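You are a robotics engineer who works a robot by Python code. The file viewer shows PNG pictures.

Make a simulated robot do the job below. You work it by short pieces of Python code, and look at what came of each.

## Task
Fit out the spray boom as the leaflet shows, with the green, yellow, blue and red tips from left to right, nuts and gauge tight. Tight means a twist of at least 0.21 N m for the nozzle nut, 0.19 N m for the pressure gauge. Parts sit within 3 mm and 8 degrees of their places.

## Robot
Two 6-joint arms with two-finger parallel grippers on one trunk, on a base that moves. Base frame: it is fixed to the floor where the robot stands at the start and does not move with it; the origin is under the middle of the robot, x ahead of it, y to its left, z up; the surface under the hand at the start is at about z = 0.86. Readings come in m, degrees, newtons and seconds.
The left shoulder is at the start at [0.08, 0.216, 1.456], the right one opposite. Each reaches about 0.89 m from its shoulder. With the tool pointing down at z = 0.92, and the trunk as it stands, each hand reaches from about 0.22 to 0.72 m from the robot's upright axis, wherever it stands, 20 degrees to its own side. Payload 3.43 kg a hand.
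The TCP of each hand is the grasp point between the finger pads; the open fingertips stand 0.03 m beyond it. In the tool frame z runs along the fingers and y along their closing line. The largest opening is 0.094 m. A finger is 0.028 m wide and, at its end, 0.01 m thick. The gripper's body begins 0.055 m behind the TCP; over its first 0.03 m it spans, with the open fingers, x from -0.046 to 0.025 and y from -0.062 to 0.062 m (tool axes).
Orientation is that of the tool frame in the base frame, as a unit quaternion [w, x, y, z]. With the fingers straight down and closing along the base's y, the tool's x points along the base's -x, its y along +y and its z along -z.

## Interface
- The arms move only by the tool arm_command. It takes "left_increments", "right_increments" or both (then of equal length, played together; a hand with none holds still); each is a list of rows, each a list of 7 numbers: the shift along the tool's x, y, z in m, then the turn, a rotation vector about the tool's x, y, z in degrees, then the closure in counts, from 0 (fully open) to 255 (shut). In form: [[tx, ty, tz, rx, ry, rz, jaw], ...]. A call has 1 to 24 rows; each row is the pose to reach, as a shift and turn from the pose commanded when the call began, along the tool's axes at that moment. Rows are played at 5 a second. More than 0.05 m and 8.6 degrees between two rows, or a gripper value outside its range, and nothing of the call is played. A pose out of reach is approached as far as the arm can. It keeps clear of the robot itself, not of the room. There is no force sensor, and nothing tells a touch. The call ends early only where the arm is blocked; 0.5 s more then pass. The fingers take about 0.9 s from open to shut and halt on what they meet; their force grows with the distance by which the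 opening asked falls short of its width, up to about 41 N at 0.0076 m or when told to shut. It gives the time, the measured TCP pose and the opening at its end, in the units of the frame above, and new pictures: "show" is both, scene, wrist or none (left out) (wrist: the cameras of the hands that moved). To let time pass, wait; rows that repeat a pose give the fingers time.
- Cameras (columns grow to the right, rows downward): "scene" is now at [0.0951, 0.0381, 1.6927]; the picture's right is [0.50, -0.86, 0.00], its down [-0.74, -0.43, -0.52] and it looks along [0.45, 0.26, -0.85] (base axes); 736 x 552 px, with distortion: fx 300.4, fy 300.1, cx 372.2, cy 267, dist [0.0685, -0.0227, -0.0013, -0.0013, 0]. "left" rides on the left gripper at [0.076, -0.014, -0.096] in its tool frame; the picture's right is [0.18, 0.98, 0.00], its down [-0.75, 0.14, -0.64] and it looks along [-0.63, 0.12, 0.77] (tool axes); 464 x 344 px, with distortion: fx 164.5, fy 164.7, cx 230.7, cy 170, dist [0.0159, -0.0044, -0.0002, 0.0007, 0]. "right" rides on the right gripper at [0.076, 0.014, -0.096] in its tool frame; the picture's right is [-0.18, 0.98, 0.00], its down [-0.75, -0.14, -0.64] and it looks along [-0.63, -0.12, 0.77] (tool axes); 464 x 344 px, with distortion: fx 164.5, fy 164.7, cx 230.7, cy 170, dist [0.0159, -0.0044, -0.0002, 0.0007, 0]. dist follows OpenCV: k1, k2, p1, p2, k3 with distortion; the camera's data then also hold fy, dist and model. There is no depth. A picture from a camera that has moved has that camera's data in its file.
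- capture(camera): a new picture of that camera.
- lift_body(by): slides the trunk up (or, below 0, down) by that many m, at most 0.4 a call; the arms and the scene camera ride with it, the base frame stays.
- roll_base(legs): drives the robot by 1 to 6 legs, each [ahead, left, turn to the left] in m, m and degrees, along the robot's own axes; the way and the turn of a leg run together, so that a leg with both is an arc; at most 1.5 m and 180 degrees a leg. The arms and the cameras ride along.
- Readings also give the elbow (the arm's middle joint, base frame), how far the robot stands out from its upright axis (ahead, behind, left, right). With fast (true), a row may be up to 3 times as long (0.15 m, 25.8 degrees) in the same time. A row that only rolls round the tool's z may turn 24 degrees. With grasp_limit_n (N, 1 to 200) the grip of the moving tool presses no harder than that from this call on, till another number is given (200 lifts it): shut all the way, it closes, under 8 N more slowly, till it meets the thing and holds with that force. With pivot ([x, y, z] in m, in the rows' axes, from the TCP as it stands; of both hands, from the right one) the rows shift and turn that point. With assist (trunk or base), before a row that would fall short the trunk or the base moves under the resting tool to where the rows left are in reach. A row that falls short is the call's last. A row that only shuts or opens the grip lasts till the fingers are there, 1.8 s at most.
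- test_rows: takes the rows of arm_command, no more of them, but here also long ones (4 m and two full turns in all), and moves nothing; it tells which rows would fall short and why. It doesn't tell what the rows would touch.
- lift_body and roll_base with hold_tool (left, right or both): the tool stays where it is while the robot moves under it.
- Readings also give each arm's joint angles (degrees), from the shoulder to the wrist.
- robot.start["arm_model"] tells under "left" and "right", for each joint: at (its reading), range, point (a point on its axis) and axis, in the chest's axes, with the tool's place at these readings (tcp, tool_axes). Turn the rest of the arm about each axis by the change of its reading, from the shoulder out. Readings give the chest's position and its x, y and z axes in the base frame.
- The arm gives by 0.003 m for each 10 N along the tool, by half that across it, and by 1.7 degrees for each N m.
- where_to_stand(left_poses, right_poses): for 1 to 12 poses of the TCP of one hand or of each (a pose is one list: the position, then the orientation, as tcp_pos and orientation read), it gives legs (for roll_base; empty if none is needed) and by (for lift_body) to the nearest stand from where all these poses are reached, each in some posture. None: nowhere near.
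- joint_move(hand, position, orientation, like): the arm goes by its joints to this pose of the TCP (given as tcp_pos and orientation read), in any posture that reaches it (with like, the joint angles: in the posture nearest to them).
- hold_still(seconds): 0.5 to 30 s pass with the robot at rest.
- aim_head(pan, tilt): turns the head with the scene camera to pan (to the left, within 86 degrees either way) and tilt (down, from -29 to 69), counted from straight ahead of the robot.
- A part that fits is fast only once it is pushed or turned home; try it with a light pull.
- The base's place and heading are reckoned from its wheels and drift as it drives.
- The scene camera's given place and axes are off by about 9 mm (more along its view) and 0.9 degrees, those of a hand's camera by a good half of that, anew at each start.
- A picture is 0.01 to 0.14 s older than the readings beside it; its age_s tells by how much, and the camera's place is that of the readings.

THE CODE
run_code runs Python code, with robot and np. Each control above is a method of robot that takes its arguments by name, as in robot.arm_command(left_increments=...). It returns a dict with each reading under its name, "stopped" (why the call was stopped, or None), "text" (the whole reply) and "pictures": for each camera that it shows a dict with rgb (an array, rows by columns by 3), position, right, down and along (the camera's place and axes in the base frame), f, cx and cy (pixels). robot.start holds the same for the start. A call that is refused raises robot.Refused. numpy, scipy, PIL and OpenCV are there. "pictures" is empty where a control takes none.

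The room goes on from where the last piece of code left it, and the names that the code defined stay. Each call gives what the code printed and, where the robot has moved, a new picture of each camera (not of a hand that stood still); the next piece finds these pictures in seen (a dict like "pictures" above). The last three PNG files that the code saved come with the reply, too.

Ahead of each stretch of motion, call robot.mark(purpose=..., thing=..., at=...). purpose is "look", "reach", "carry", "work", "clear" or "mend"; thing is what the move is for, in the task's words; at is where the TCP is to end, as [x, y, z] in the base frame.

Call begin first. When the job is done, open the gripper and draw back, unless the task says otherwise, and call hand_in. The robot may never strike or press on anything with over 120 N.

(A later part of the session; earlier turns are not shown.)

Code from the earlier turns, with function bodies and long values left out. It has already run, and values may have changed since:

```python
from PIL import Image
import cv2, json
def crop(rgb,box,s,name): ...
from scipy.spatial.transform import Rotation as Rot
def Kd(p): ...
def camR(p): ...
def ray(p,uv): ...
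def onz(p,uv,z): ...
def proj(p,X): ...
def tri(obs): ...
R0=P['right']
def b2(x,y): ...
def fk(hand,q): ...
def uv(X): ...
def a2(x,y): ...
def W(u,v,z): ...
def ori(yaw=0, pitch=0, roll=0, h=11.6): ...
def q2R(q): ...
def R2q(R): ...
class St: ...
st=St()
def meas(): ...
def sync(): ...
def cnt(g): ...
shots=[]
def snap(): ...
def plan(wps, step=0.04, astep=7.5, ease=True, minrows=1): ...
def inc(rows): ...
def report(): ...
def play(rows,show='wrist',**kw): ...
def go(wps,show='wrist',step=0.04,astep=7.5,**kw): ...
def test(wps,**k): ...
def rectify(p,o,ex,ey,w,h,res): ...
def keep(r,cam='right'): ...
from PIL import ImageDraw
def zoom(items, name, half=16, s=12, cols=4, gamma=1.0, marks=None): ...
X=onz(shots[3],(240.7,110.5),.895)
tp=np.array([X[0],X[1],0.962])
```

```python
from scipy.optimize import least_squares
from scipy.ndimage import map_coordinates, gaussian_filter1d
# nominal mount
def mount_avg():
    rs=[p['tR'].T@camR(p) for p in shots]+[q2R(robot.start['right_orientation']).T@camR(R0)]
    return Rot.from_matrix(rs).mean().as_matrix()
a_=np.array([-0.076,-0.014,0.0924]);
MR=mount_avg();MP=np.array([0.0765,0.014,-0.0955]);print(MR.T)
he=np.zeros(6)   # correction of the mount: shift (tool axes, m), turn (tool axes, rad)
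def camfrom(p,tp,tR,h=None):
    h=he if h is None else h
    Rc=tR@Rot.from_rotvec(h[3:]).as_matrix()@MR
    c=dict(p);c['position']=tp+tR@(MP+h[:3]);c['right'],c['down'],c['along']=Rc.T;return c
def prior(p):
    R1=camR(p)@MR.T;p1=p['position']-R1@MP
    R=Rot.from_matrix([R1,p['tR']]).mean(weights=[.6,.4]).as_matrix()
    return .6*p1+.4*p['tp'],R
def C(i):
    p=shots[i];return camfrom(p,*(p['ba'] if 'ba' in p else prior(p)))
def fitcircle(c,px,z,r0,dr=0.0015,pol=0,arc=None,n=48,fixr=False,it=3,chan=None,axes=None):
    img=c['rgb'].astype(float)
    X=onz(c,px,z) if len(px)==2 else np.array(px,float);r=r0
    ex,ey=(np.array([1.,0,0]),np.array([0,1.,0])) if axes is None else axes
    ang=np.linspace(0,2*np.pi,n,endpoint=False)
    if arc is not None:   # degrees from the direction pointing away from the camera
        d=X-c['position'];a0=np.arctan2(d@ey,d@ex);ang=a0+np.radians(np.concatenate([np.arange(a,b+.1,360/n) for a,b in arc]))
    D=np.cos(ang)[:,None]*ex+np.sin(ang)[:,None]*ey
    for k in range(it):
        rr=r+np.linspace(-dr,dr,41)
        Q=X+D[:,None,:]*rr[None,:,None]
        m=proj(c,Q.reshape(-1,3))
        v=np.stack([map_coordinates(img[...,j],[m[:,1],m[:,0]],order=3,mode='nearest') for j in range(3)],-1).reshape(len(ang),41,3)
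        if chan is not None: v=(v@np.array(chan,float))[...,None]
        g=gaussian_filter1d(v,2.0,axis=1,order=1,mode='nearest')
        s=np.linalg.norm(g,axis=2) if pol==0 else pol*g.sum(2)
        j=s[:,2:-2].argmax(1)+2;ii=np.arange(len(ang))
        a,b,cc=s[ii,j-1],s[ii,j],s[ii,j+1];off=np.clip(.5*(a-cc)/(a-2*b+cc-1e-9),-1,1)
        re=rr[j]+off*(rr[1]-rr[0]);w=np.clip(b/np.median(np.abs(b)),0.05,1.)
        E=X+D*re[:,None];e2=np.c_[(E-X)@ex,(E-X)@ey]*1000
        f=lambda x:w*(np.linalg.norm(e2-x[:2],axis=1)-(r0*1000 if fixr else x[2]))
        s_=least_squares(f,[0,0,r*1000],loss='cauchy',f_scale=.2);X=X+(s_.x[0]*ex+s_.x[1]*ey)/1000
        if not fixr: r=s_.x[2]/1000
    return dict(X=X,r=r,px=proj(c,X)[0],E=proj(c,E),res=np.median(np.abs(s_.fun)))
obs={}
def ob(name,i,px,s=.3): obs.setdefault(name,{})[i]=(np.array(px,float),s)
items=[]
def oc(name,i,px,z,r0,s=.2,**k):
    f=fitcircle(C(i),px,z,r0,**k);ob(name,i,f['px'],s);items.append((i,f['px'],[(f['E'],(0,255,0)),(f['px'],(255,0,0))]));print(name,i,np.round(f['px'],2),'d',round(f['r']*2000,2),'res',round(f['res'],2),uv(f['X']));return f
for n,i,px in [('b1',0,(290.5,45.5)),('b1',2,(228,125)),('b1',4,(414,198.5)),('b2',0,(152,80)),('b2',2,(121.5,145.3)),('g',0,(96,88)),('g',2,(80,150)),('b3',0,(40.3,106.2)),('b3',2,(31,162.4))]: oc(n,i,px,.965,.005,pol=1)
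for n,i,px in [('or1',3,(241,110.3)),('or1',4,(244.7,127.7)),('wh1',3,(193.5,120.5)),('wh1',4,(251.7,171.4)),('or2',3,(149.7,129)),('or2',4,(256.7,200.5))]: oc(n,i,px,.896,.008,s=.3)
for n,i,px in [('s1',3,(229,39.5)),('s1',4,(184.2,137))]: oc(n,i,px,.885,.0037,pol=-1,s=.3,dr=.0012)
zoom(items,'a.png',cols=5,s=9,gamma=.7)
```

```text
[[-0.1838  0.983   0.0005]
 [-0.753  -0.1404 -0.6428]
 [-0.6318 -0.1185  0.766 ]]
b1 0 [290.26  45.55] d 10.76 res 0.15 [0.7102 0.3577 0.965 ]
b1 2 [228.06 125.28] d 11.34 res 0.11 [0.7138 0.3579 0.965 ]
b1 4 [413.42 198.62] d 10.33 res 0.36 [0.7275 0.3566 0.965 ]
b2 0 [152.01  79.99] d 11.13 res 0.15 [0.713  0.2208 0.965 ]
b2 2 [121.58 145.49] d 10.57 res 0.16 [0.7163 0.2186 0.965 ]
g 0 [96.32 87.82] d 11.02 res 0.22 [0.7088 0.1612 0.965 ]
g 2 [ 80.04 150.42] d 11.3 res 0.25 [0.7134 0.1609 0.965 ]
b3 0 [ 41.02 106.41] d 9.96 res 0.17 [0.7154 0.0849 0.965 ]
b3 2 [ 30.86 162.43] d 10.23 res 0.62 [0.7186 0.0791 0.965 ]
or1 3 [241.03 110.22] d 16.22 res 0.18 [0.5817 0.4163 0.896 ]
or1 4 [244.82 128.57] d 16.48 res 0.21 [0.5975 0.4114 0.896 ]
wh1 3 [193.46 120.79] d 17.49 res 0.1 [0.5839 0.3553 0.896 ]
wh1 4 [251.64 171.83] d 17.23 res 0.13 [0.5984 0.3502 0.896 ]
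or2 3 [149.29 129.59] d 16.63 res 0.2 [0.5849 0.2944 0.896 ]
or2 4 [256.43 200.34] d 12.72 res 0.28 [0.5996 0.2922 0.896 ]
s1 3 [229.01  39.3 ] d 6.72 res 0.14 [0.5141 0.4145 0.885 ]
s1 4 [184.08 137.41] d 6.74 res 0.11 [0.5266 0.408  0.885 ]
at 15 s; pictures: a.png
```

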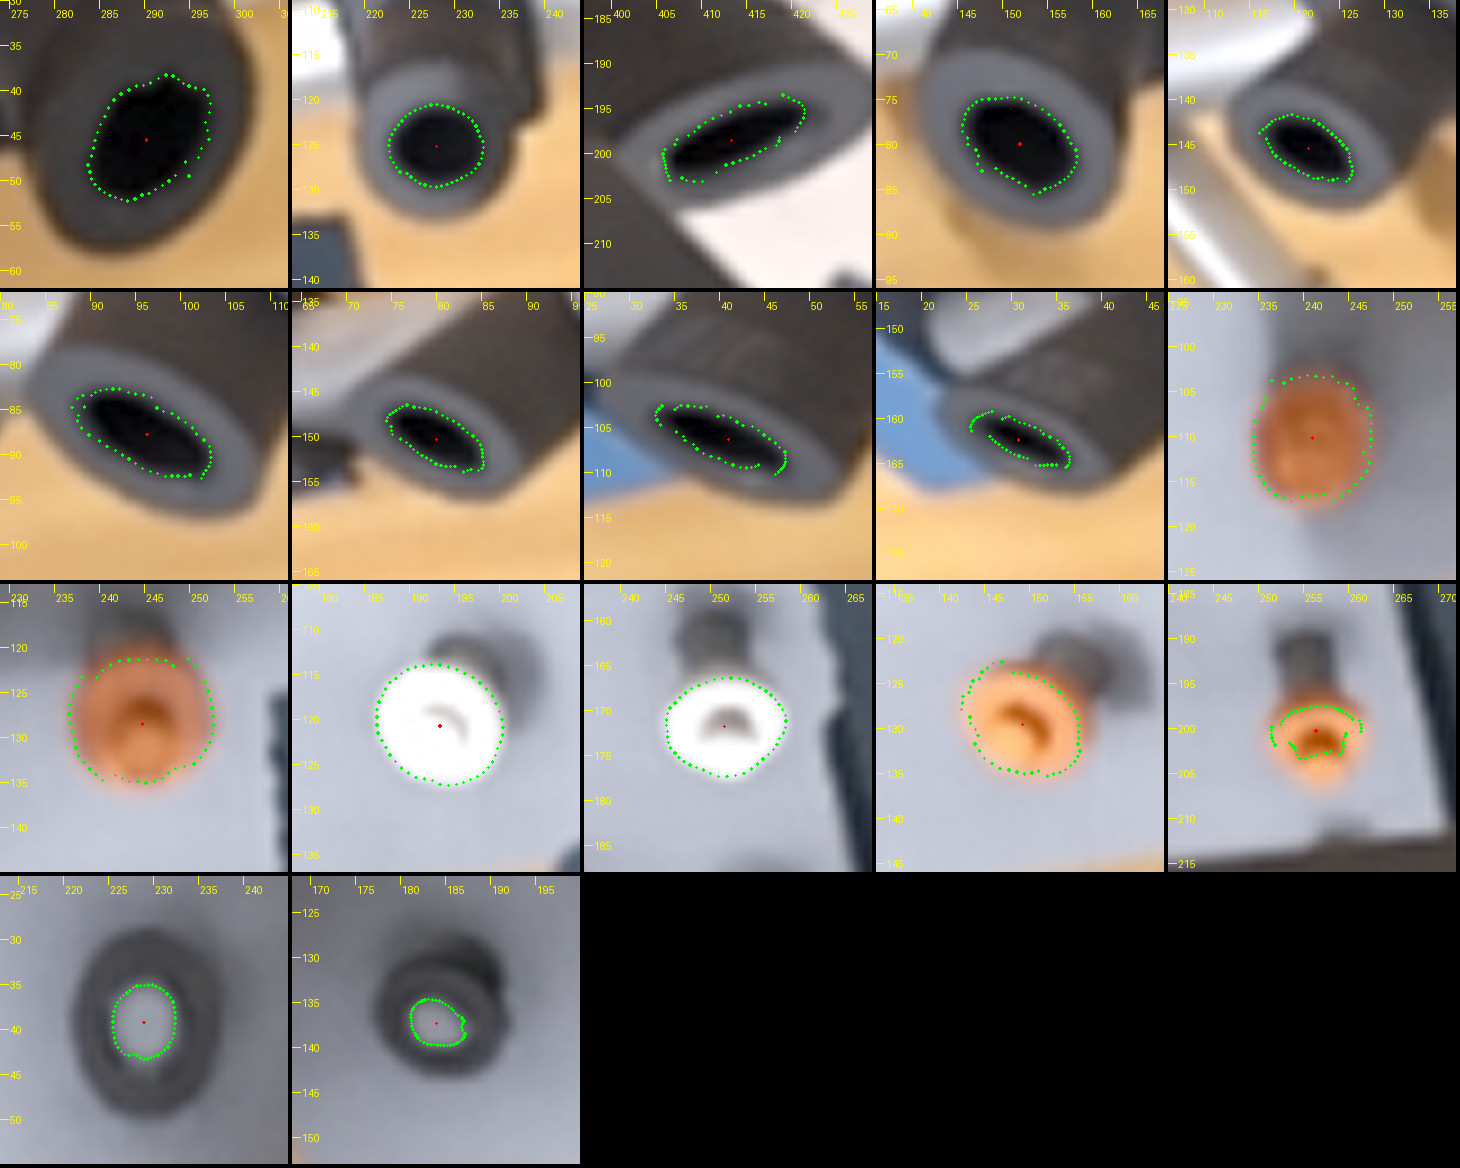

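```python
ob('sc1',2,(179,87.1));ob('sc1',3,(177.3,173.0));ob('sc1',4,(317.4,185.0))
ob('sc2',2,(27.3,122.0));ob('sc2',3,(46.3,193.8),.4)
ob('lfR',0,(133.6,117.6),.4);ob('lfR',2,(120.8,175.7),.4)
ob('lfL',0,(362.0,68.6),.4);ob('lfL',2,(318.3,142.9),.4)
ob('lg1',0,(170.6,132.5));ob('lg1',2,(149.6,189.7));ob('lg2',0,(187.7,129.2));ob('lg2',2,(165.4,187.3))
ob('br1',0,(210.1,69.3),.4);ob('br1',2,(176.0,139.5),.4);ob('br2',0,(232,64.3),.4);ob('br2',2,(193.6,136.6),.4)
ob('br3',0,(197.3,26.0),.5);ob('br3',2,(163,110.7),.5);ob('br4',0,(223,18.4),.5);ob('br4',2,(182.5,107),.5)
ob('ft1',2,(176.2,96.2),.4);ob('ft1',3,(174.8,178.0),.4);ob('ft1',4,(323.6,187.0),.4)
ob('ft2',2,(170.1,81.6),.4);ob('ft2',3,(169.9,169.0),.4);ob('ft2',4,(313.0,188.9),.5)
ob('or2',4,(256.6,200.6),.4);ob('or1',4,(244.7,128.1),.3)
ob('blue',2,(41.2,6.0),.4);ob('blue',3,(66.2,135.7),.4)
ob('wh2',2,(93.5,5.5),.7);ob('wh2',3,(108.2,137.3),.5)
pts={}
extra=[]
def ba(use=None,sp=.0007,sr=.15,verbose=True,fixhe=False):
    global he
    names=[n for n in obs if len(obs[n])>=2 or n in zfix]
    ids=sorted({i for n in names for i in obs[n]})
    for n in names:
        if n not in pts: pts[n]=tri([(C(i),o[0]) for i,o in obs[n].items()])[0] if len(obs[n])>1 else [onz(C(i),o[0],zfix[n]) for i,o in obs[n].items()][0]
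    pri={i:prior(shots[i]) for i in ids}
    K,d=Kd(shots[0])
    per={i:[(k,obs[n][i]) for k,n in enumerate(names) if i in obs[n]] for i in ids}
    nrm={i:cv2.undistortPointsIter(np.array([[o[0] for k,o in per[i]]]),K,d,None,None,(3,50,1e-9)).reshape(-1,2) for i in ids}
    sig={i:np.array([o[1] for k,o in per[i]])[:,None] for i in ids};idx={i:[k for k,o in per[i]] for i in ids}
    def un(x):
        h=x[:6]*1e-3;D=x[6:6+6*len(ids)].reshape(-1,6)*1e-3;Pn=x[6+6*len(ids):].reshape(-1,3)*1e-3;return h,D,Pn
    def res(x,det=False):
        h,D,Pn=un(x);out=[];dd={}
        Rh=Rot.from_rotvec(h[3:]).as_matrix()@MR;Rd=Rot.from_rotvec(D[:,3:]).as_matrix()
        for a,i in enumerate(ids):
            tp=pri[i][0]+D[a,:3];tR=Rd[a]@pri[i][1]
            Xc=(Pn[idx[i]]-(tp+tR@(MP+h[:3])))@(tR@Rh)
            e=(Xc[:,:2]/Xc[:,2:]-nrm[i])*164.6;dd[i]=e
            e=e/sig[i];e=e/np.sqrt(np.sqrt(1+(e/2)**2))
            out+=[e.ravel(),D[a,:3]/sp,D[a,3:]/np.radians(sr)]
        out+=[(h[:3]-he[:3])/1e-6,(h[3:]-he[3:])/1e-6] if fixhe else [h[:3]/.005,h[3:]/np.radians(.6)]
        Pd={n:Pn[k] for k,n in enumerate(names)}
        out+=[np.array([(Pd[n][2]-z)/.0003 for n,z in zfix.items() if n in Pd])]
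        for f in extra: out.append(np.ravel(f(h,Pd)))
        return dd if det else np.concatenate(out)
    x0=np.r_[he,np.zeros(6*len(ids)),np.ravel([pts[n] for n in names])]*1e3
    s=least_squares(res,x0,method='lm');h,D,Pn=un(s.x);he=h
    cov=np.linalg.inv(s.jac.T@s.jac);sd=np.sqrt(np.diag(cov))
    for a,i in enumerate(ids): shots[i]['ba']=(pri[i][0]+D[a,:3],Rot.from_rotvec(D[a,3:]).as_matrix()@pri[i][1])
    for k,n in enumerate(names): pts[n]=Pn[k]
    print('cost',round(2*s.cost,1),'dof',len(s.fun)-len(s.x),'he mm',np.round(h[:3]*1e3,2),np.round(sd[:3],2),'deg',np.round(np.degrees(h[3:]),2),np.round(np.degrees(sd[3:6]*1e-3),2))
    if verbose:
        dd=res(s.x,True)
        for a,i in enumerate(ids):
            if verbose is True or i>=verbose: print('shot',i,np.round(uv(D[a,:3])*1e3,2),np.round(np.degrees(D[a,3:]),2),'vs cmd',np.round(uv(shots[i]['ba'][0]-shots[i]['cp'])*1e3,1),' '.join('%s(%.1f,%.1f)'%(names[k],*e) for k,e in zip(idx[i],dd[i])))
        for k,n in enumerate(names):
            if verbose is True or max(obs[n])>=verbose: print(n,uv(pts[n]),np.round(sd[6+6*len(ids)+3*k:][:3],2))
zfix={}
ba()
zoom([(R0,(174,146)),(R0,(312,124)),(4,(213,140)),(4,(266,131)),(0,(174,146)),(0,(312,124)),(1,(213,140)),(1,(266,131))],'a.png',gamma=.5)
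crop((255*(R0['rgb']/255)**.5).astype(np.uint8),(90,105,420,240),4.6,'b.png')
```

```text
cost 27.2 dof 30 he mm [-5.67 -9.42  4.65] [0.95 0.99 2.68] deg [-0.02 -0.24 -0.07] [0.23 0.24 0.31]
shot 0 [ 0.21 -0.33  0.18] [-0.04 -0.03 -0.01] vs cmd [-0.  -0.7 -0.1] b1(-0.0,0.1) b2(0.0,-0.1) g(-0.0,0.1) b3(0.0,-0.1) lfR(-0.0,0.2) lfL(-0.0,-0.2) lg1(-0.0,0.0) lg2(-0.0,0.0) br1(-0.0,-0.0) br2(0.0,0.0) br3(-0.0,-0.3) br4(-0.0,-0.1)
shot 2 [-0.32  0.32 -0.21] [ 0.02  0.05 -0.  ] vs cmd [-2.2 -1.8  0.6] b1(0.0,-0.2) b2(-0.0,0.1) g(0.0,-0.2) b3(-0.0,0.1) sc1(-0.0,-0.1) sc2(-0.0,0.0) lfR(0.0,-0.2) lfL(-0.0,0.2) lg1(0.0,-0.1) lg2(0.0,-0.0) br1(-0.0,0.0) br2(0.0,-0.0) br3(0.0,0.6) br4(0.0,0.3) ft1(-0.1,-0.0) ft2(0.1,0.1) blue(0.1,-0.0) wh2(-0.3,0.0)
shot 3 [ 0.23 -0.05  0.  ] [ 0.03 -0.02 -0.03] vs cmd [-1.  -1.1 -0.4] or1(-0.1,0.2) wh1(0.0,-0.0) or2(0.0,-0.1) s1(0.0,-0.0) sc1(-0.1,0.1) sc2(0.0,-0.0) ft1(0.1,-0.3) ft2(-0.0,0.2) blue(-0.1,0.0) wh2(0.2,-0.0)
shot 4 [-0.12  0.06  0.03] [-0.01 -0.    0.04] vs cmd [ 0.7 -1.4 -1.2] b1(-0.0,0.0) or1(-0.2,-0.1) wh1(0.0,0.0) or2(0.2,0.2) s1(0.1,0.0) sc1(0.1,-0.1) ft1(0.2,0.1) ft2(-2.9,-0.0)
b1 [0.72   0.349  0.9598] [1.09 0.87 3.18]
b2 [0.7228 0.2093 0.9601] [2.35 1.75 3.65]
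g [0.7247 0.1387 0.949 ] [3.55 3.62 4.7 ]
b3 [0.7238 0.0746 0.9631] [5.15 6.79 5.69]
or1 [0.5879 0.4069 0.8938] [0.8  0.86 3.61]
wh1 [0.5891 0.3473 0.8958] [0.93 1.11 3.58]
or2 [0.5909 0.2865 0.8936] [1.28 1.63 3.77]
s1 [0.5206 0.4054 0.8887] [1.07 1.02 3.61]
sc1 [0.6878 0.2781 0.8699] [1.46 1.42 3.89]
sc2 [ 0.6942 -0.0039  0.8676] [3.59 5.17 4.92]
lfR [0.8313 0.0877 0.8756] [7.67 5.73 8.1 ]
lfL [0.8312 0.5023 0.8653] [3.58 4.5  7.31]
lg1 [0.8559 0.1544 0.906 ] [5.94 2.96 5.82]
lg2 [0.856  0.1892 0.9051] [5.32 2.27 5.55]
br1 [0.7424 0.2664 0.9289] [2.27 1.25 4.21]
br2 [0.743  0.2929 0.9278] [2.05 1.1  4.14]
br3 [0.7006 0.2656 0.9277] [1.82 1.3  4.26]
br4 [0.7014 0.2912 0.9237] [1.64 1.1  4.21]
ft1 [0.7    0.2677 0.8671] [1.67 1.58 4.04]
ft2 [0.6792 0.267  0.8667] [1.59 1.6  4.04]
blue [0.5811 0.168  0.8888] [1.81 2.53 3.87]
wh2 [0.592  0.2262 0.8926] [1.56 2.09 3.88]
at 15 s; pictures: a.png, b.png
```

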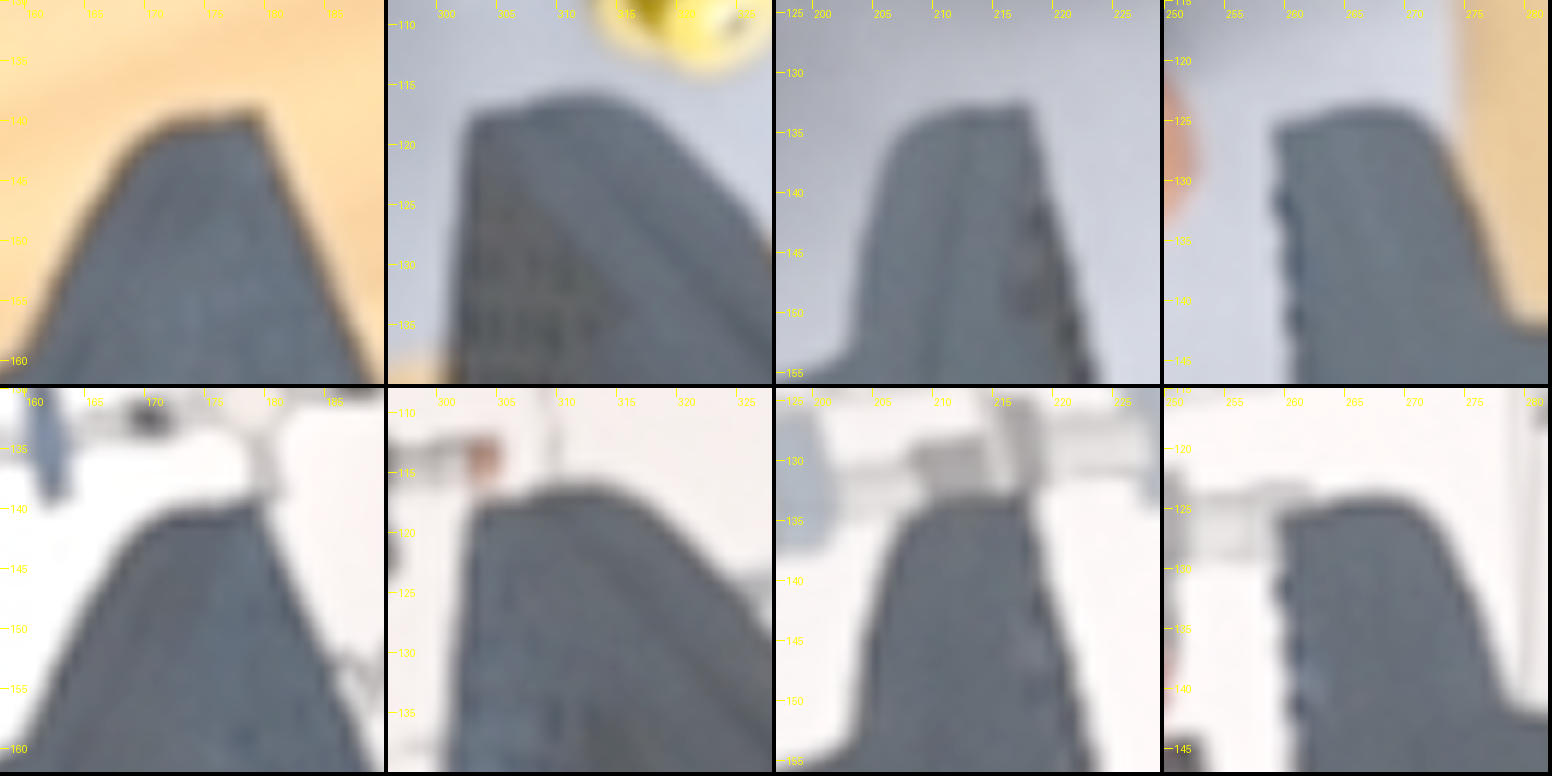

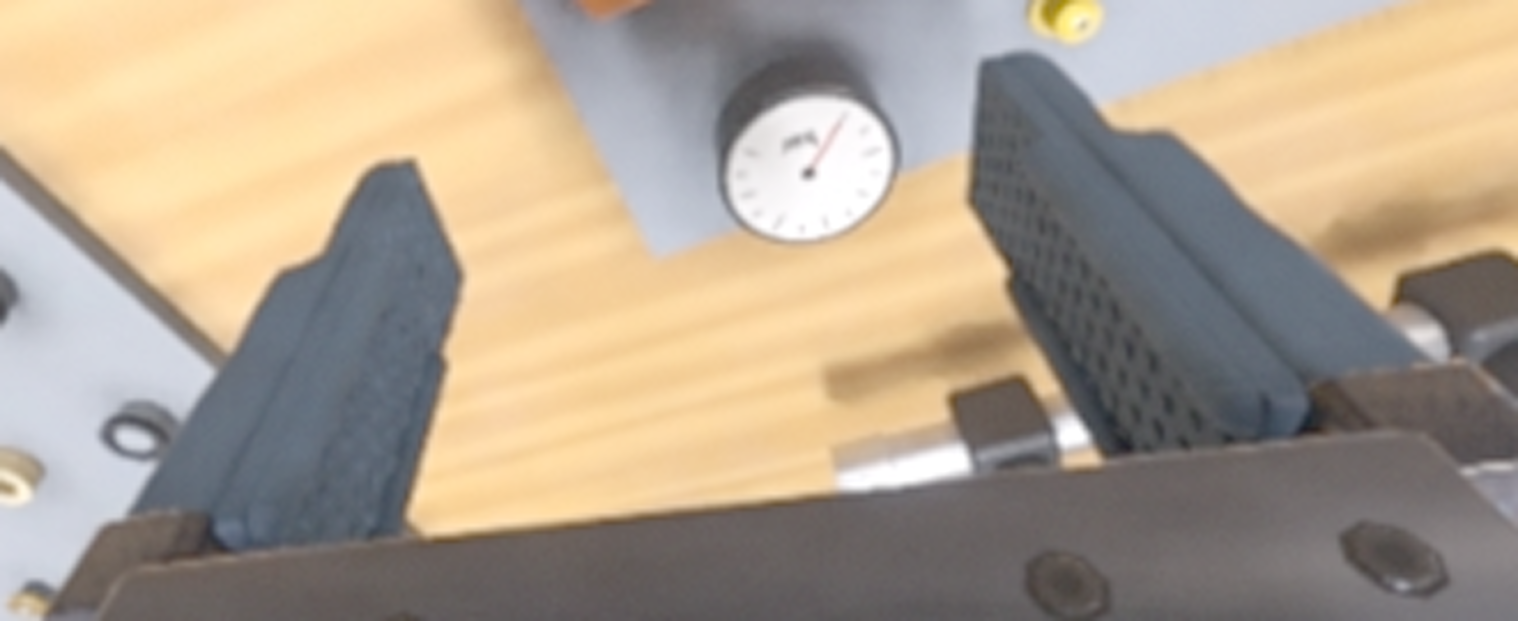

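```python
zoom([(R0,(190,164)),(R0,(301,148)),(0,(190,164)),(0,(301,148)),(1,(224,160)),(1,(262,153)),(2,(224,160)),(2,(262,153))],'a.png',gamma=.6)
def tcam(h=None): return camfrom(shots[0],np.zeros(3),np.eye(3),h)
def tproj(P,h=None): return proj(tcam(h),P)
fing=[((.014,-.04705,.03),(179.9,139.0)),((.014,.04705,.03),(302.7,117.6)),((.014,-.0151,.03),(218.2,132.8)),((.014,.0151,.03),(259.0,125.3)),((-.014,-.04705,.03),(190.3,164.5)),((-.014,.04705,.03),(300.7,148.5))]
for P_,px in fing: print(tproj(P_)[0],px)
s=least_squares(lambda h:np.ravel([tproj(P_,h)[0]-px for P_,px in fing]).tolist()+(h[3:]/np.radians(.6)*.3).tolist(),he,x_scale=1e-3);print(s.x[:3]*1e3,np.degrees(s.x[3:]),s.fun)
```

```text
[181.1153 135.3794] (179.9, 139.0)
[300.5033 114.5118] (302.7, 117.6)
[219.3081 128.779 ] (218.2, 132.8)
[257.4888 122.1075] (259.0, 125.3)
[192.4795 162.2152] (190.3, 164.5)
[297.5817 146.186 ] (300.7, 148.5)
[-3.6414 -8.4759 11.8463] [ 0.3132 -1.4334  0.1315] [-0.6048 -0.2799  0.5674 -0.3331  0.5279 -0.8283 -0.6452 -0.1832  1.1418  1.0259 -0.9191  0.8389  0.1566 -0.7167  0.0658]
at 15 s; pictures: a.png
```

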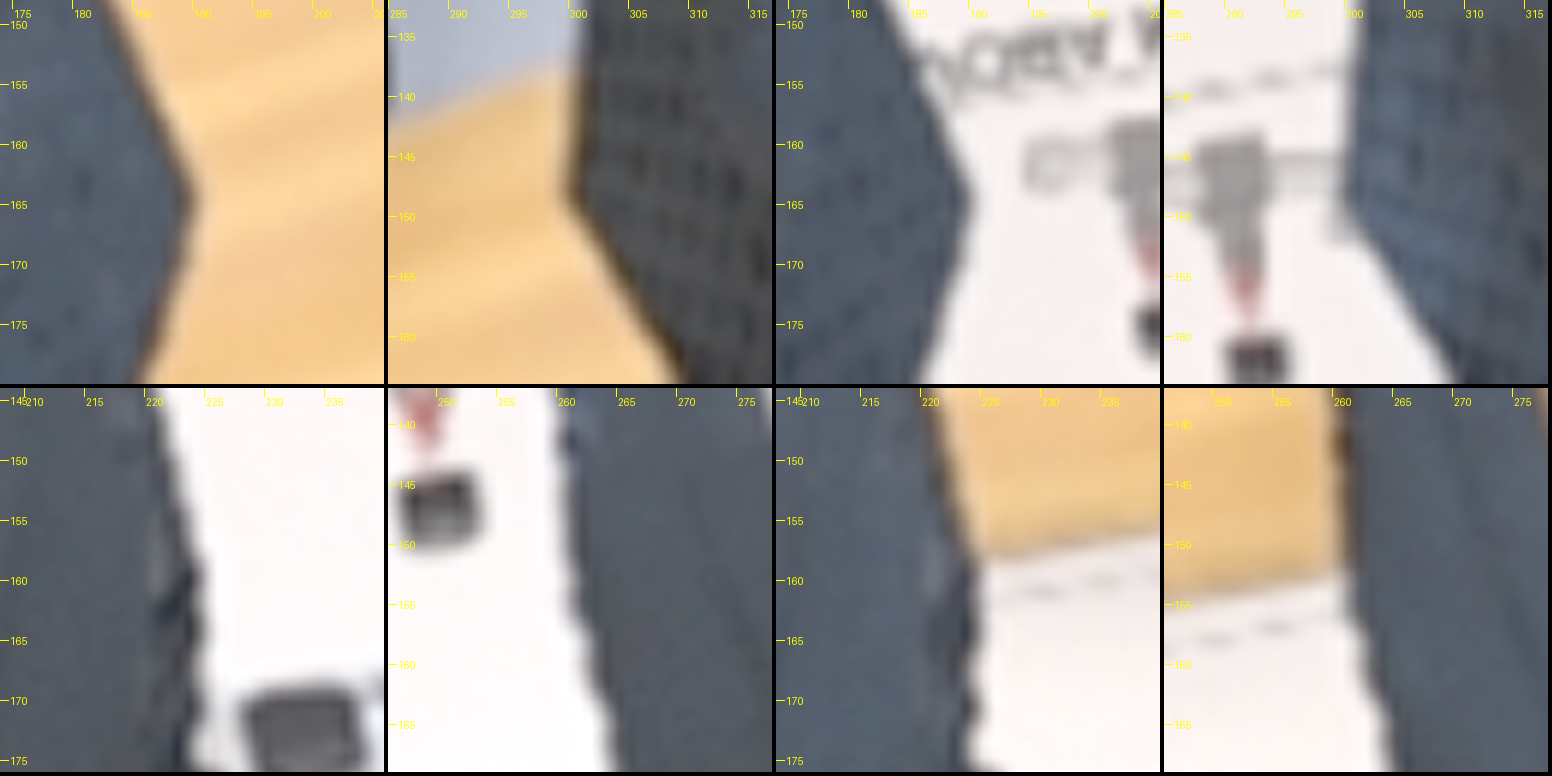

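```python
fing=[(1,-1,.0941,(179.9,139.0)),(1,1,.0941,(302.7,117.6)),(1,-1,.0302,(218.2,132.8)),(1,1,.0302,(259.0,125.3)),(-1,-1,.0941,(190.4,164.6)),(-1,1,.0941,(299.9,148.9))]
K_,d_=Kd(shots[0]);fn=cv2.undistortPointsIter(np.array([[f[3] for f in fing]],float),K_,d_,None,None,(3,50,1e-9)).reshape(-1,2)
def fres(h,Pd):
    w,dy,z=Pd['F'];P_=np.array([[a*w,b*(g/2+dy),z] for a,b,g,_ in fing])
    Xc=(P_-MP-h[:3])@(Rot.from_rotvec(h[3:]).as_matrix()@MR)
    return np.r_[((Xc[:,:2]/Xc[:,2:]-fn)*164.6/.3).ravel(),(w-.014)/.001,dy/.001,(z-.03)/.0005]
src=In if 'In' in globals() else None
import inspect,types
extra[:]=[fres];pts['F']=np.array([.014,0,.03])
del obs['ft2'][4]
def ba(use=None,sp=.0006,sr=.12,verbose=True,fixhe=False):
    global he
    names=[n for n in obs if len(obs[n])>=2 or n in zfix]
    ids=sorted({i for n in names for i in obs[n]})
    for n in names:
        if n not in pts: pts[n]=tri([(C(i),o[0]) for i,o in obs[n].items()])[0] if len(obs[n])>1 else [onz(C(i),o[0],zfix[n]) for i,o in obs[n].items()][0]
    pri={i:prior(shots[i]) for i in ids}
    K,d=Kd(shots[0])
    per={i:[(k,obs[n][i]) for k,n in enumerate(names) if i in obs[n]] for i in ids}
    nrm={i:cv2.undistortPointsIter(np.array([[o[0] for k,o in per[i]]]),K,d,None,None,(3,50,1e-9)).reshape(-1,2) for i in ids}
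    sig={i:np.array([o[1] for k,o in per[i]])[:,None] for i in ids};idx={i:[k for k,o in per[i]] for i in ids}
    names=names+['F']
    def un(x):
        h=x[:6]*1e-3;D=x[6:6+6*len(ids)].reshape(-1,6)*1e-3;Pn=x[6+6*len(ids):].reshape(-1,3)*1e-3;return h,D,Pn
    def res(x,det=False):
        h,D,Pn=un(x);out=[];dd={}
        Rh=Rot.from_rotvec(h[3:]).as_matrix()@MR;Rd=Rot.from_rotvec(D[:,3:]).as_matrix()
        for a,i in enumerate(ids):
            tp=pri[i][0]+D[a,:3];tR=Rd[a]@pri[i][1]
            Xc=(Pn[idx[i]]-(tp+tR@(MP+h[:3])))@(tR@Rh)
            e=(Xc[:,:2]/Xc[:,2:]-nrm[i])*164.6;dd[i]=e
            e=e/sig[i];e=e/np.sqrt(np.sqrt(1+(e/2)**2))
            out+=[e.ravel(),D[a,:3]/sp,D[a,3:]/np.radians(sr)]
        out+=[(h[:3]-he[:3])/1e-6,(h[3:]-he[3:])/1e-6] if fixhe else [h[:3]/.006,h[3:]/np.radians(.6)]
        Pd={n:Pn[k] for k,n in enumerate(names)}
        out+=[np.array([(Pd[n][2]-z)/.0003 for n,z in zfix.items() if n in Pd])]
        for f in extra: out.append(np.ravel(f(h,Pd)))
        return dd if det else np.concatenate(out)
    x0=np.r_[he,np.zeros(6*len(ids)),np.ravel([pts[n] for n in names])]*1e3
    s=least_squares(res,x0,method='lm');h,D,Pn=un(s.x);he=h
    cov=np.linalg.inv(s.jac.T@s.jac);sd=np.sqrt(np.diag(cov))
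    for a,i in enumerate(ids): shots[i]['ba']=(pri[i][0]+D[a,:3],Rot.from_rotvec(D[a,3:]).as_matrix()@pri[i][1])
    for k,n in enumerate(names): pts[n]=Pn[k]
    print('cost',round(2*s.cost,1),'dof',len(s.fun)-len(s.x),'he mm',np.round(h[:3]*1e3,2),np.round(sd[:3],2),'deg',np.round(np.degrees(h[3:]),2),np.round(np.degrees(sd[3:6]*1e-3),2),'F',pts['F'])
    if verbose:
        dd=res(s.x,True)
        for a,i in enumerate(ids):
            if verbose is True or i>=verbose: print('shot',i,np.round(uv(D[a,:3])*1e3,2),np.round(np.degrees(D[a,3:]),2),'vs cmd',np.round(uv(shots[i]['ba'][0]-shots[i]['cp'])*1e3,1),' '.join('%s(%.1f,%.1f)'%(names[k],*e) for k,e in zip(idx[i],dd[i])))
        for k,n in enumerate(names[:-1]):
            if verbose is True or max(obs[n])>=verbose: print(n,uv(pts[n]),np.round(sd[6+6*len(ids)+3*k:][:3],2))
ba();print(fres(he,pts))
```

```text
cost 25.8 dof 40 he mm [-5.34 -9.31  8.1 ] [0.58 0.53 0.74] deg [ 0.   -0.12 -0.14] [0.19 0.22 0.14] F [0.0134 0.0008 0.0299]
shot 0 [-0.16 -0.3   0.01] [-0.04 -0.02 -0.  ] vs cmd [-0.4 -0.6 -0.3] b1(-0.0,0.1) b2(0.0,-0.1) g(-0.0,0.1) b3(0.0,-0.1) lfR(-0.0,0.2) lfL(-0.0,-0.1) lg1(-0.0,0.1) lg2(-0.0,0.1) br1(-0.0,-0.0) br2(0.0,0.0) br3(-0.0,-0.3) br4(-0.0,-0.2)
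shot 2 [ 0.25  0.39 -0.03] [0.04 0.02 0.02] vs cmd [-1.6 -1.8  0.8] b1(0.1,-0.1) b2(-0.0,0.1) g(0.0,-0.2) b3(-0.0,0.1) sc1(-0.0,-0.0) sc2(-0.0,0.0) lfR(0.0,-0.2) lfL(-0.0,0.2) lg1(0.0,-0.1) lg2(0.0,-0.1) br1(-0.0,0.0) br2(0.0,-0.0) br3(0.0,0.6) br4(0.0,0.3) ft1(-0.0,0.0) ft2(0.1,0.0) blue(0.1,-0.0) wh2(-0.3,0.0)
shot 3 [ 0.28 -0.1  -0.02] [ 0.02 -0.01 -0.02] vs cmd [-1.  -1.1 -0.4] or1(-0.1,0.3) wh1(-0.0,0.0) or2(0.0,-0.1) s1(0.0,-0.0) sc1(-0.0,0.1) sc2(0.0,-0.0) ft1(0.1,-0.3) ft2(-0.1,-0.0) blue(-0.1,0.0) wh2(0.2,-0.0)
shot 4 [-0.38  0.01  0.04] [-0.01 -0.    0.01] vs cmd [ 0.5 -1.4 -1.2] b1(-0.0,0.0) or1(-0.2,-0.1) wh1(-0.0,-0.0) or2(0.2,0.2) s1(0.1,0.0) sc1(-0.0,-0.1) ft1(0.1,0.2)
b1 [0.7203 0.3492 0.9558] [0.72 0.44 1.02]
b2 [0.723  0.2096 0.9567] [1.54 1.32 2.21]
g [0.7249 0.1391 0.9458] [2.39 2.94 3.28]
b3 [0.724  0.0753 0.96  ] [3.58 5.53 4.19]
or1 [0.5878 0.4069 0.8889] [0.58 0.58 1.55]
wh1 [0.589 0.347 0.891] [0.64 0.8  1.55]
or2 [0.5909 0.2857 0.8887] [0.91 1.3  1.92]
s1 [0.5199 0.4053 0.8838] [0.67 0.62 1.56]
sc1 [0.688  0.2778 0.8651] [0.93 0.97 1.71]
sc2 [ 0.6949 -0.0056  0.8629] [2.32 4.12 3.15]
lfR [0.8318 0.0876 0.8716] [6.22 5.07 6.62]
lfL [0.8321 0.5036 0.8597] [3.12 3.8  5.2 ]
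lg1 [0.8564 0.1545 0.902 ] [4.75 2.55 4.38]
lg2 [0.8565 0.1893 0.901 ] [4.3  1.89 4.11]
br1 [0.7426 0.2665 0.9252] [1.77 0.87 2.88]
br2 [0.7432 0.293  0.9239] [1.62 0.7  2.75]
br3 [0.7008 0.2657 0.9241] [1.34 0.94 3.06]
br4 [0.7015 0.2913 0.92  ] [1.23 0.72 2.96]
ft1 [0.7004 0.2673 0.8623] [1.14 1.17 1.97]
ft2 [0.6792 0.2664 0.8614] [1.19 1.16 2.3 ]
blue [0.5809 0.1672 0.8846] [0.99 1.74 1.9 ]
wh2 [0.5918 0.2256 0.8884] [0.95 1.52 2.01]
[-1.2589 -0.1016  0.5582  0.9808  0.2262 -1.2533  0.1284  0.5297  1.2028  0.735  -0.6623 -1.195  -0.5637  0.763  -0.1909]
at 15 s; pictures: none, as the robot has not moved
```

```python
def circ(X,r,dz=0,n=40,ex=None,ey=None):
    a=np.linspace(0,2*np.pi,n,endpoint=False);ex=np.array([1.,0,0]) if ex is None else ex;ey=np.array([0,1.,0]) if ey is None else ey
    return np.array(X)+np.cross(ex,ey)*dz+r*(np.cos(a)[:,None]*ex+np.sin(a)[:,None]*ey)
cols_=[(0,255,0),(0,255,255),(255,0,255),(255,255,0),(255,0,0),(0,0,255)]
def ov(i,X,prof,c=None,ctr=None):
    c=C(i) if c is None else c
    return (i,proj(c,X)[0] if ctr is None else ctr,[(proj(c,circ(X,d/2000,z/1000)),cols_[k%6]) for k,(d,z) in enumerate(prof)])
STR=[(16.5,0.5),(16.5,-1),(6,5.5),(10,-23)]
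BOD=[(11,0),(20,0),(20,-27)]
zoom([ov(3,pts['or1'],STR),ov(4,pts['or1'],STR),ov(3,pts['wh1'],STR),ov(4,pts['wh1'],STR),ov(3,pts['or2'],STR),ov(4,pts['or2'],STR),ov(3,pts['wh2'],STR),ov(2,pts['b1'],BOD),ov(0,pts['b1'],BOD),ov(4,pts['b1'],BOD),ov(0,pts['b2'],BOD),ov(2,pts['b2'],BOD)],'a.png',gamma=.7)
# how the true commanded pose relates to the tracked one
def fitG(ids):
    A=[shots[i]['ba'] if 'ba' in shots[i] else prior(shots[i]) for i in ids]
    Rg=Rot.from_matrix([a[1]@shots[i]['cR'].T for a,i in zip(A,ids)]).mean()
    tg=np.mean([a[0]-Rg.apply(shots[i]['cp']) for a,i in zip(A,ids)],0)
    for a,i in zip(A,ids): print(i,np.round(uv(a[0]-Rg.apply(shots[i]['cp'])-tg)*1e3,2),np.round(uv(Rot.from_matrix(a[1]@(Rg.as_matrix()@shots[i]['cR']).T).as_rotvec(degrees=True)),2))
    print('G',np.round(uv(Rg.as_rotvec(degrees=True)),2));return Rg.as_matrix(),tg
G=fitG(range(5))
for px in [(145.2,108.6),(273.0,80)]: print(uv(onz(C(4),px,.865)))
print(uv(onz(C(3),(264,0),.865)),uv(onz(C(3),(268,110),.865)),uv(onz(C(3),(240,130.5),.865)),uv(onz(C(3),(180,4),.865)))
```

```text
0 [ 0.14  0.58 -0.34] [ 0.08  0.04 -0.01]
1 [ 0.97 -0.23 -0.27] [ 0.1   0.19 -0.04]
2 [-1.16 -0.5   1.01] [-0.04 -0.05  0.07]
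3 [-0.65  0.16  0.18] [-0.04 -0.24 -0.05]
4 [ 0.7  -0.   -0.58] [-0.11  0.06  0.02]
G [-0.2  -0.1  -0.06]
[0.483  0.4376 0.865 ]
[0.6221 0.4405 0.865 ]
[0.4987 0.4424 0.865 ] [0.603  0.4425 0.865 ] [0.6258 0.4011 0.865 ] [0.4867 0.3642 0.865 ]
at 15 s; pictures: a.png
```

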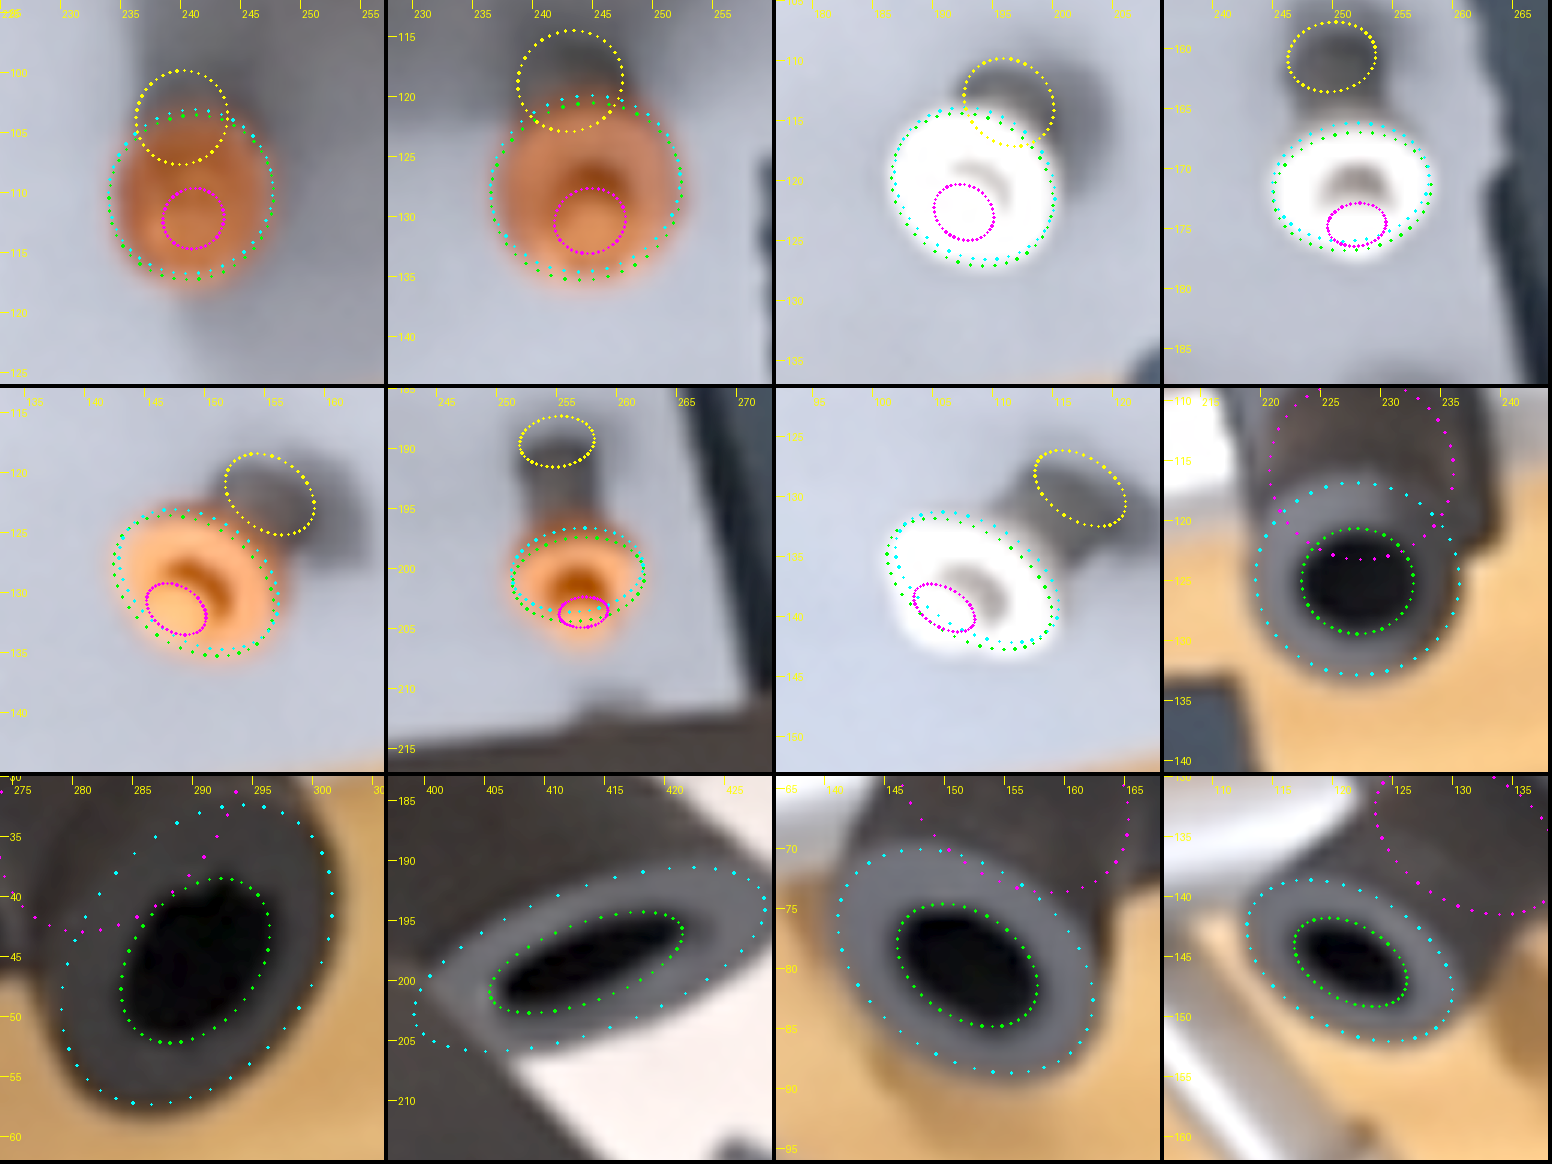

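```python
def applyG(G):
    Rg,tg=G;st.p=Rg@st.p+tg;st.R=Rg@st.R
    for p in shots: p['cp']=Rg@p['cp']+tg;p['cR']=Rg@p['cR']
applyG(G)
X=pts['or1'];tp=X+[0,0,0.0335]
robot.mark(purpose='reach',thing='orange strainer',at=tp.tolist())
go([(tp+[0,0,.016],ori(-90),cnt(.02),.013),(tp,None,None,.008)])
i=len(shots)-1
STR=[(17,0.5),(17,-1),(6.5,8),(10,-21)]
zoom([ov(i,pts['or1'],STR),ov(i,pts['s1'],[(6.7,0),(17,0)]),ov(i,pts['b1'],BOD),ov(i,pts['wh1'],STR)],'a.png',gamma=.7)
```

```text
t 16.2 stop None uvz [0.5878 0.4063 0.9224] err mm [ 0.  -0.6 -0. ] rot [ 0.    0.   -0.01] gap 0.0198 q [-35.4, 17.7, 0.0, 80.0, 0.0, -97.6, 125.3] chest 1.4555
shot 5
at 16 s; pictures: scene, right, a.png
```

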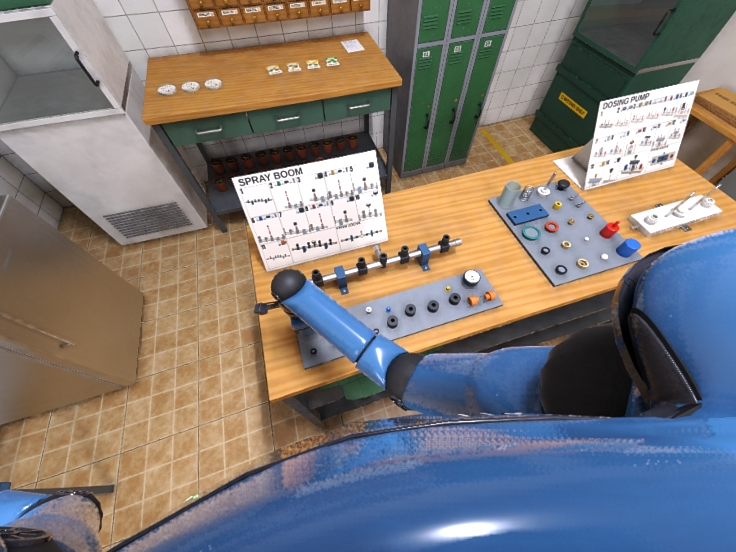

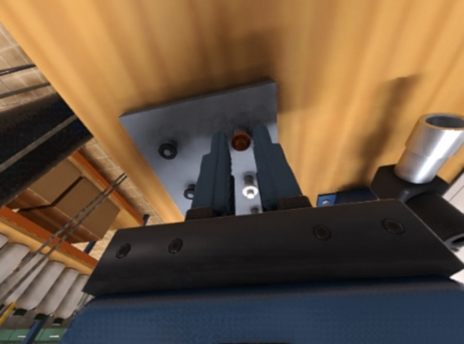

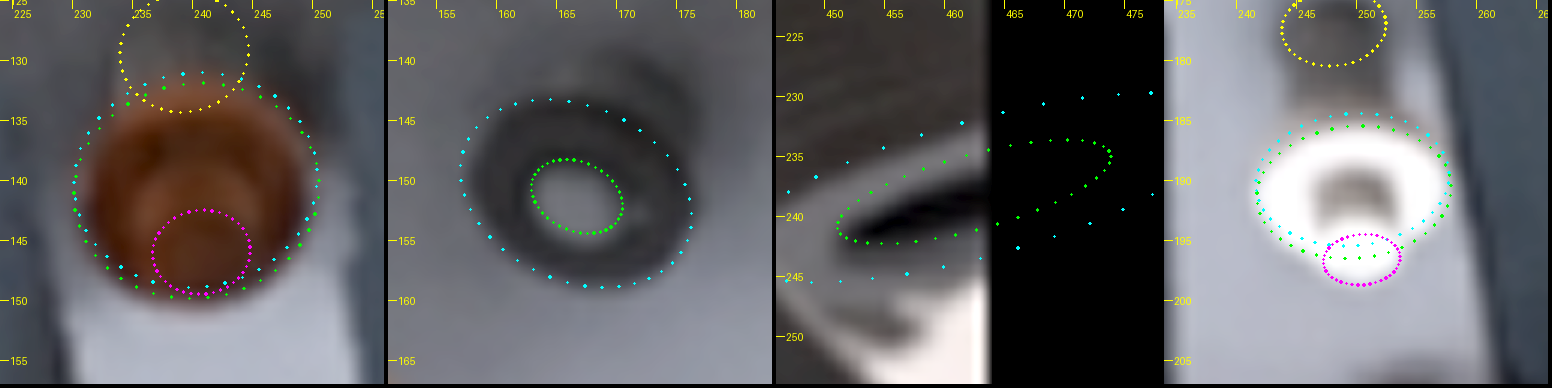

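```python
items=[]
oc('or1',5,proj(C(5),pts['or1'])[0],pts['or1'][2],.0085,chan=(1,0,-1),pol=-1,s=.25)
oc('wh1',5,proj(C(5),pts['wh1'])[0],pts['wh1'][2],.0085,pol=-1,arc=[(35,325)],s=.3)
oc('s1',5,proj(C(5),pts['s1'])[0],pts['s1'][2],.0035,pol=-1,dr=.0012,s=.3)
oc('or1',4,proj(C(4),pts['or1'])[0],pts['or1'][2],.0085,chan=(1,0,-1),pol=-1,s=.25)
oc('or1',3,proj(C(3),pts['or1'])[0],pts['or1'][2],.0085,chan=(1,0,-1),pol=-1,s=.25)
oc('wh1',4,proj(C(4),pts['wh1'])[0],pts['wh1'][2],.0085,pol=-1,arc=[(35,325)],s=.3)
ba(verbose=5)
def intool(i,X): tp,tR=shots[i]['ba'] if 'ba' in shots[i] else prior(shots[i]);return tR.T@(X-tp)
print('in tool',intool(5,pts['or1'])*1e3)
robot.mark(purpose='reach',thing='orange strainer',at=st.p.tolist())
go([(None,None,255)],grasp_limit_n=10)
i=len(shots)-1
zoom(items[:4]+[(5,(240,140)),(i,(240,140))],'a.png',gamma=.6)
```

```text
or1 5 [240.16 141.29] d 17.16 res 0.26 [0.5876 0.4066 0.8889]
wh1 5 [249.92 191.26] d 17.13 res 0.15 [0.5891 0.3463 0.891 ]
s1 5 [166.74 152.15] d 6.7 res 0.08 [0.5196 0.4045 0.8838]
or1 4 [244.69 128.16] d 16.91 res 0.23 [0.588  0.4066 0.8889]
or1 3 [241.08 110.64] d 16.53 res 0.21 [0.588  0.407  0.8889]
wh1 4 [251.64 171.78] d 16.87 res 0.11 [0.589 0.347 0.891]
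cost 26.4 dof 46 he mm [-5.4  -9.21  8.06] [0.56 0.52 0.72] deg [ 0.04 -0.09 -0.12] [0.18 0.21 0.14] F [0.0134 0.0008 0.0299]
shot 5 [ 0.04  0.1  -0.08] [ 0.02 -0.01 -0.04] vs cmd [ 0.2 -0.6 -0.1] or1(0.1,0.1) wh1(-0.1,-0.1) s1(-0.1,-0.1)
or1 [0.5877 0.4069 0.8895] [0.43 0.53 1.25]
wh1 [0.589  0.3469 0.8912] [0.5  0.77 1.27]
s1 [0.5199 0.4052 0.8843] [0.57 0.58 1.23]
in tool [ 0.6648 -0.2161 32.8804]
t 17.5 stop None uvz [0.5876 0.4065 0.922 ] err mm [-0.1 -0.3 -0.4] rot [ 0.    0.   -0.01] gap 0.0063 q [-35.4, 17.7, 0.0, 79.8, 0.0, -97.6, 125.3] chest 1.4556
shot 6
at 18 s; pictures: scene, right, a.png
```

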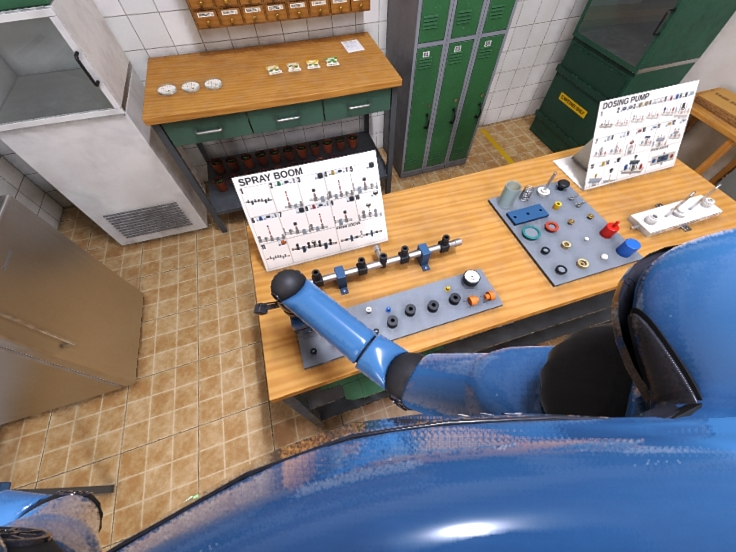

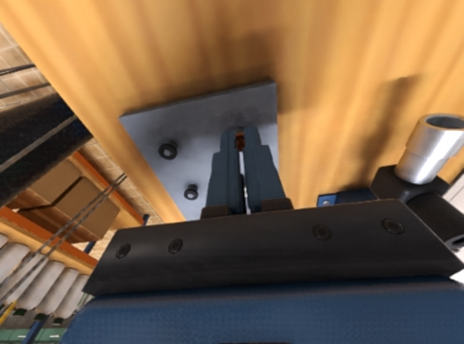

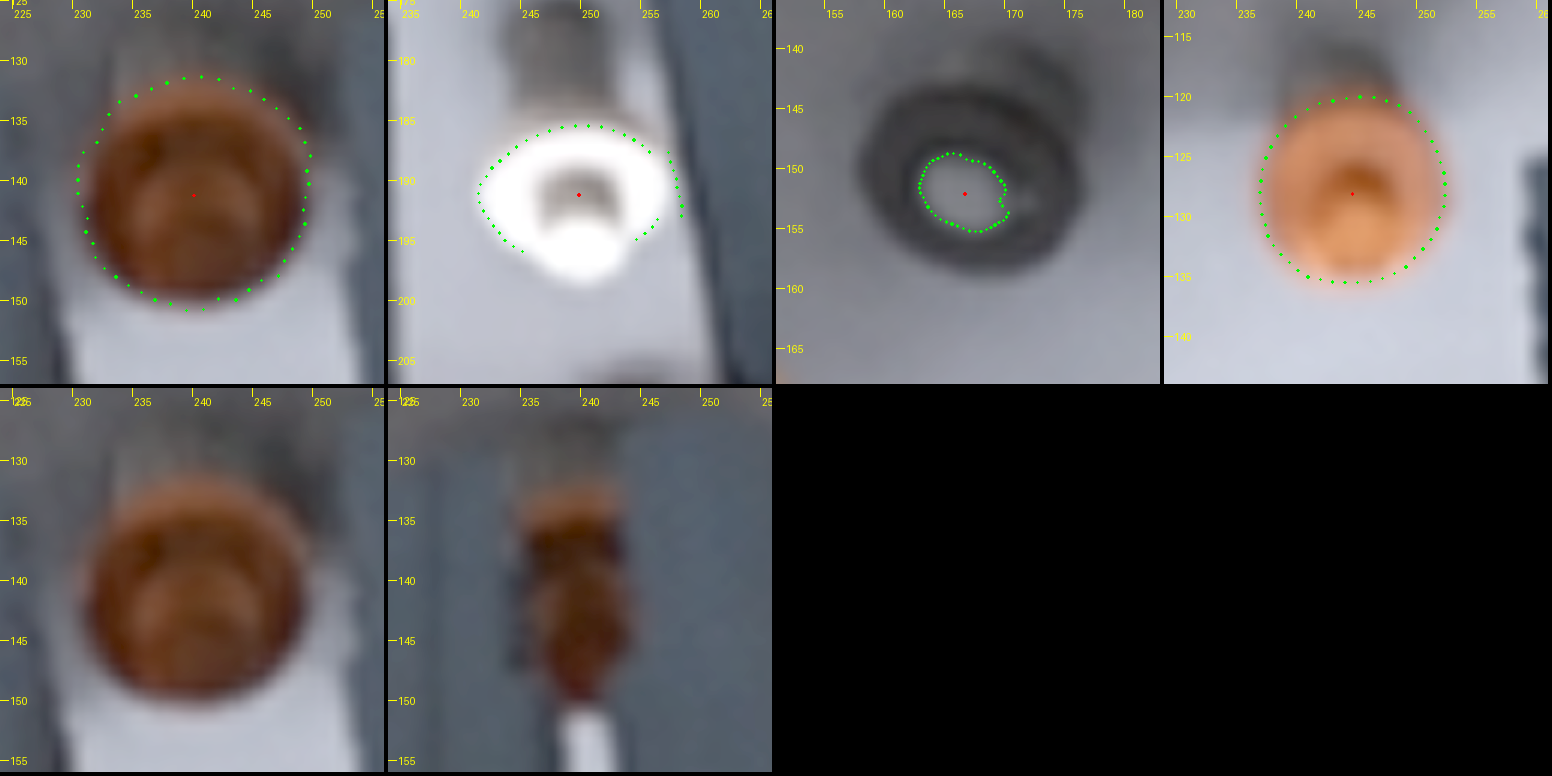

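```python
held=intool(5,pts['or1']);held[1]=0
R=ori(-90);tp=pts['b1']-R@held*[1,1,0];tp[2]=1.03
robot.mark(purpose='carry',thing='orange strainer',at=[tp[0],tp[1],.99])
p0=st.p.copy()
go([(p0+[0,0,.012],None,None,.012),(p0+[0,0,.045],None,None),(p0*.65+tp*.35+[0,0,.06],None,None),(tp+W(-.012,.005,0),None,None),(tp,None,None)],step=.035)
i=len(shots)-1
c=C(i);Xh=prior(shots[i])[0]+prior(shots[i])[1]@held
zoom([ov(i,pts['b1'],BOD),ov(i,Xh,STR),(i,(238,128))],'a.png',gamma=.6,half=20,s=12)
```

```text
t 19.8 stop None uvz [0.7206 0.3462 1.0312] err mm [ 0.4 -2.3  1.2] rot [ 0.16  0.02 -0.01] gap 0.0068 q [-22.3, 35.1, 0.0, 71.4, 0.1, -106.6, 112.3] chest 1.4555
shot 7
at 20 s; pictures: scene, right, a.png
```

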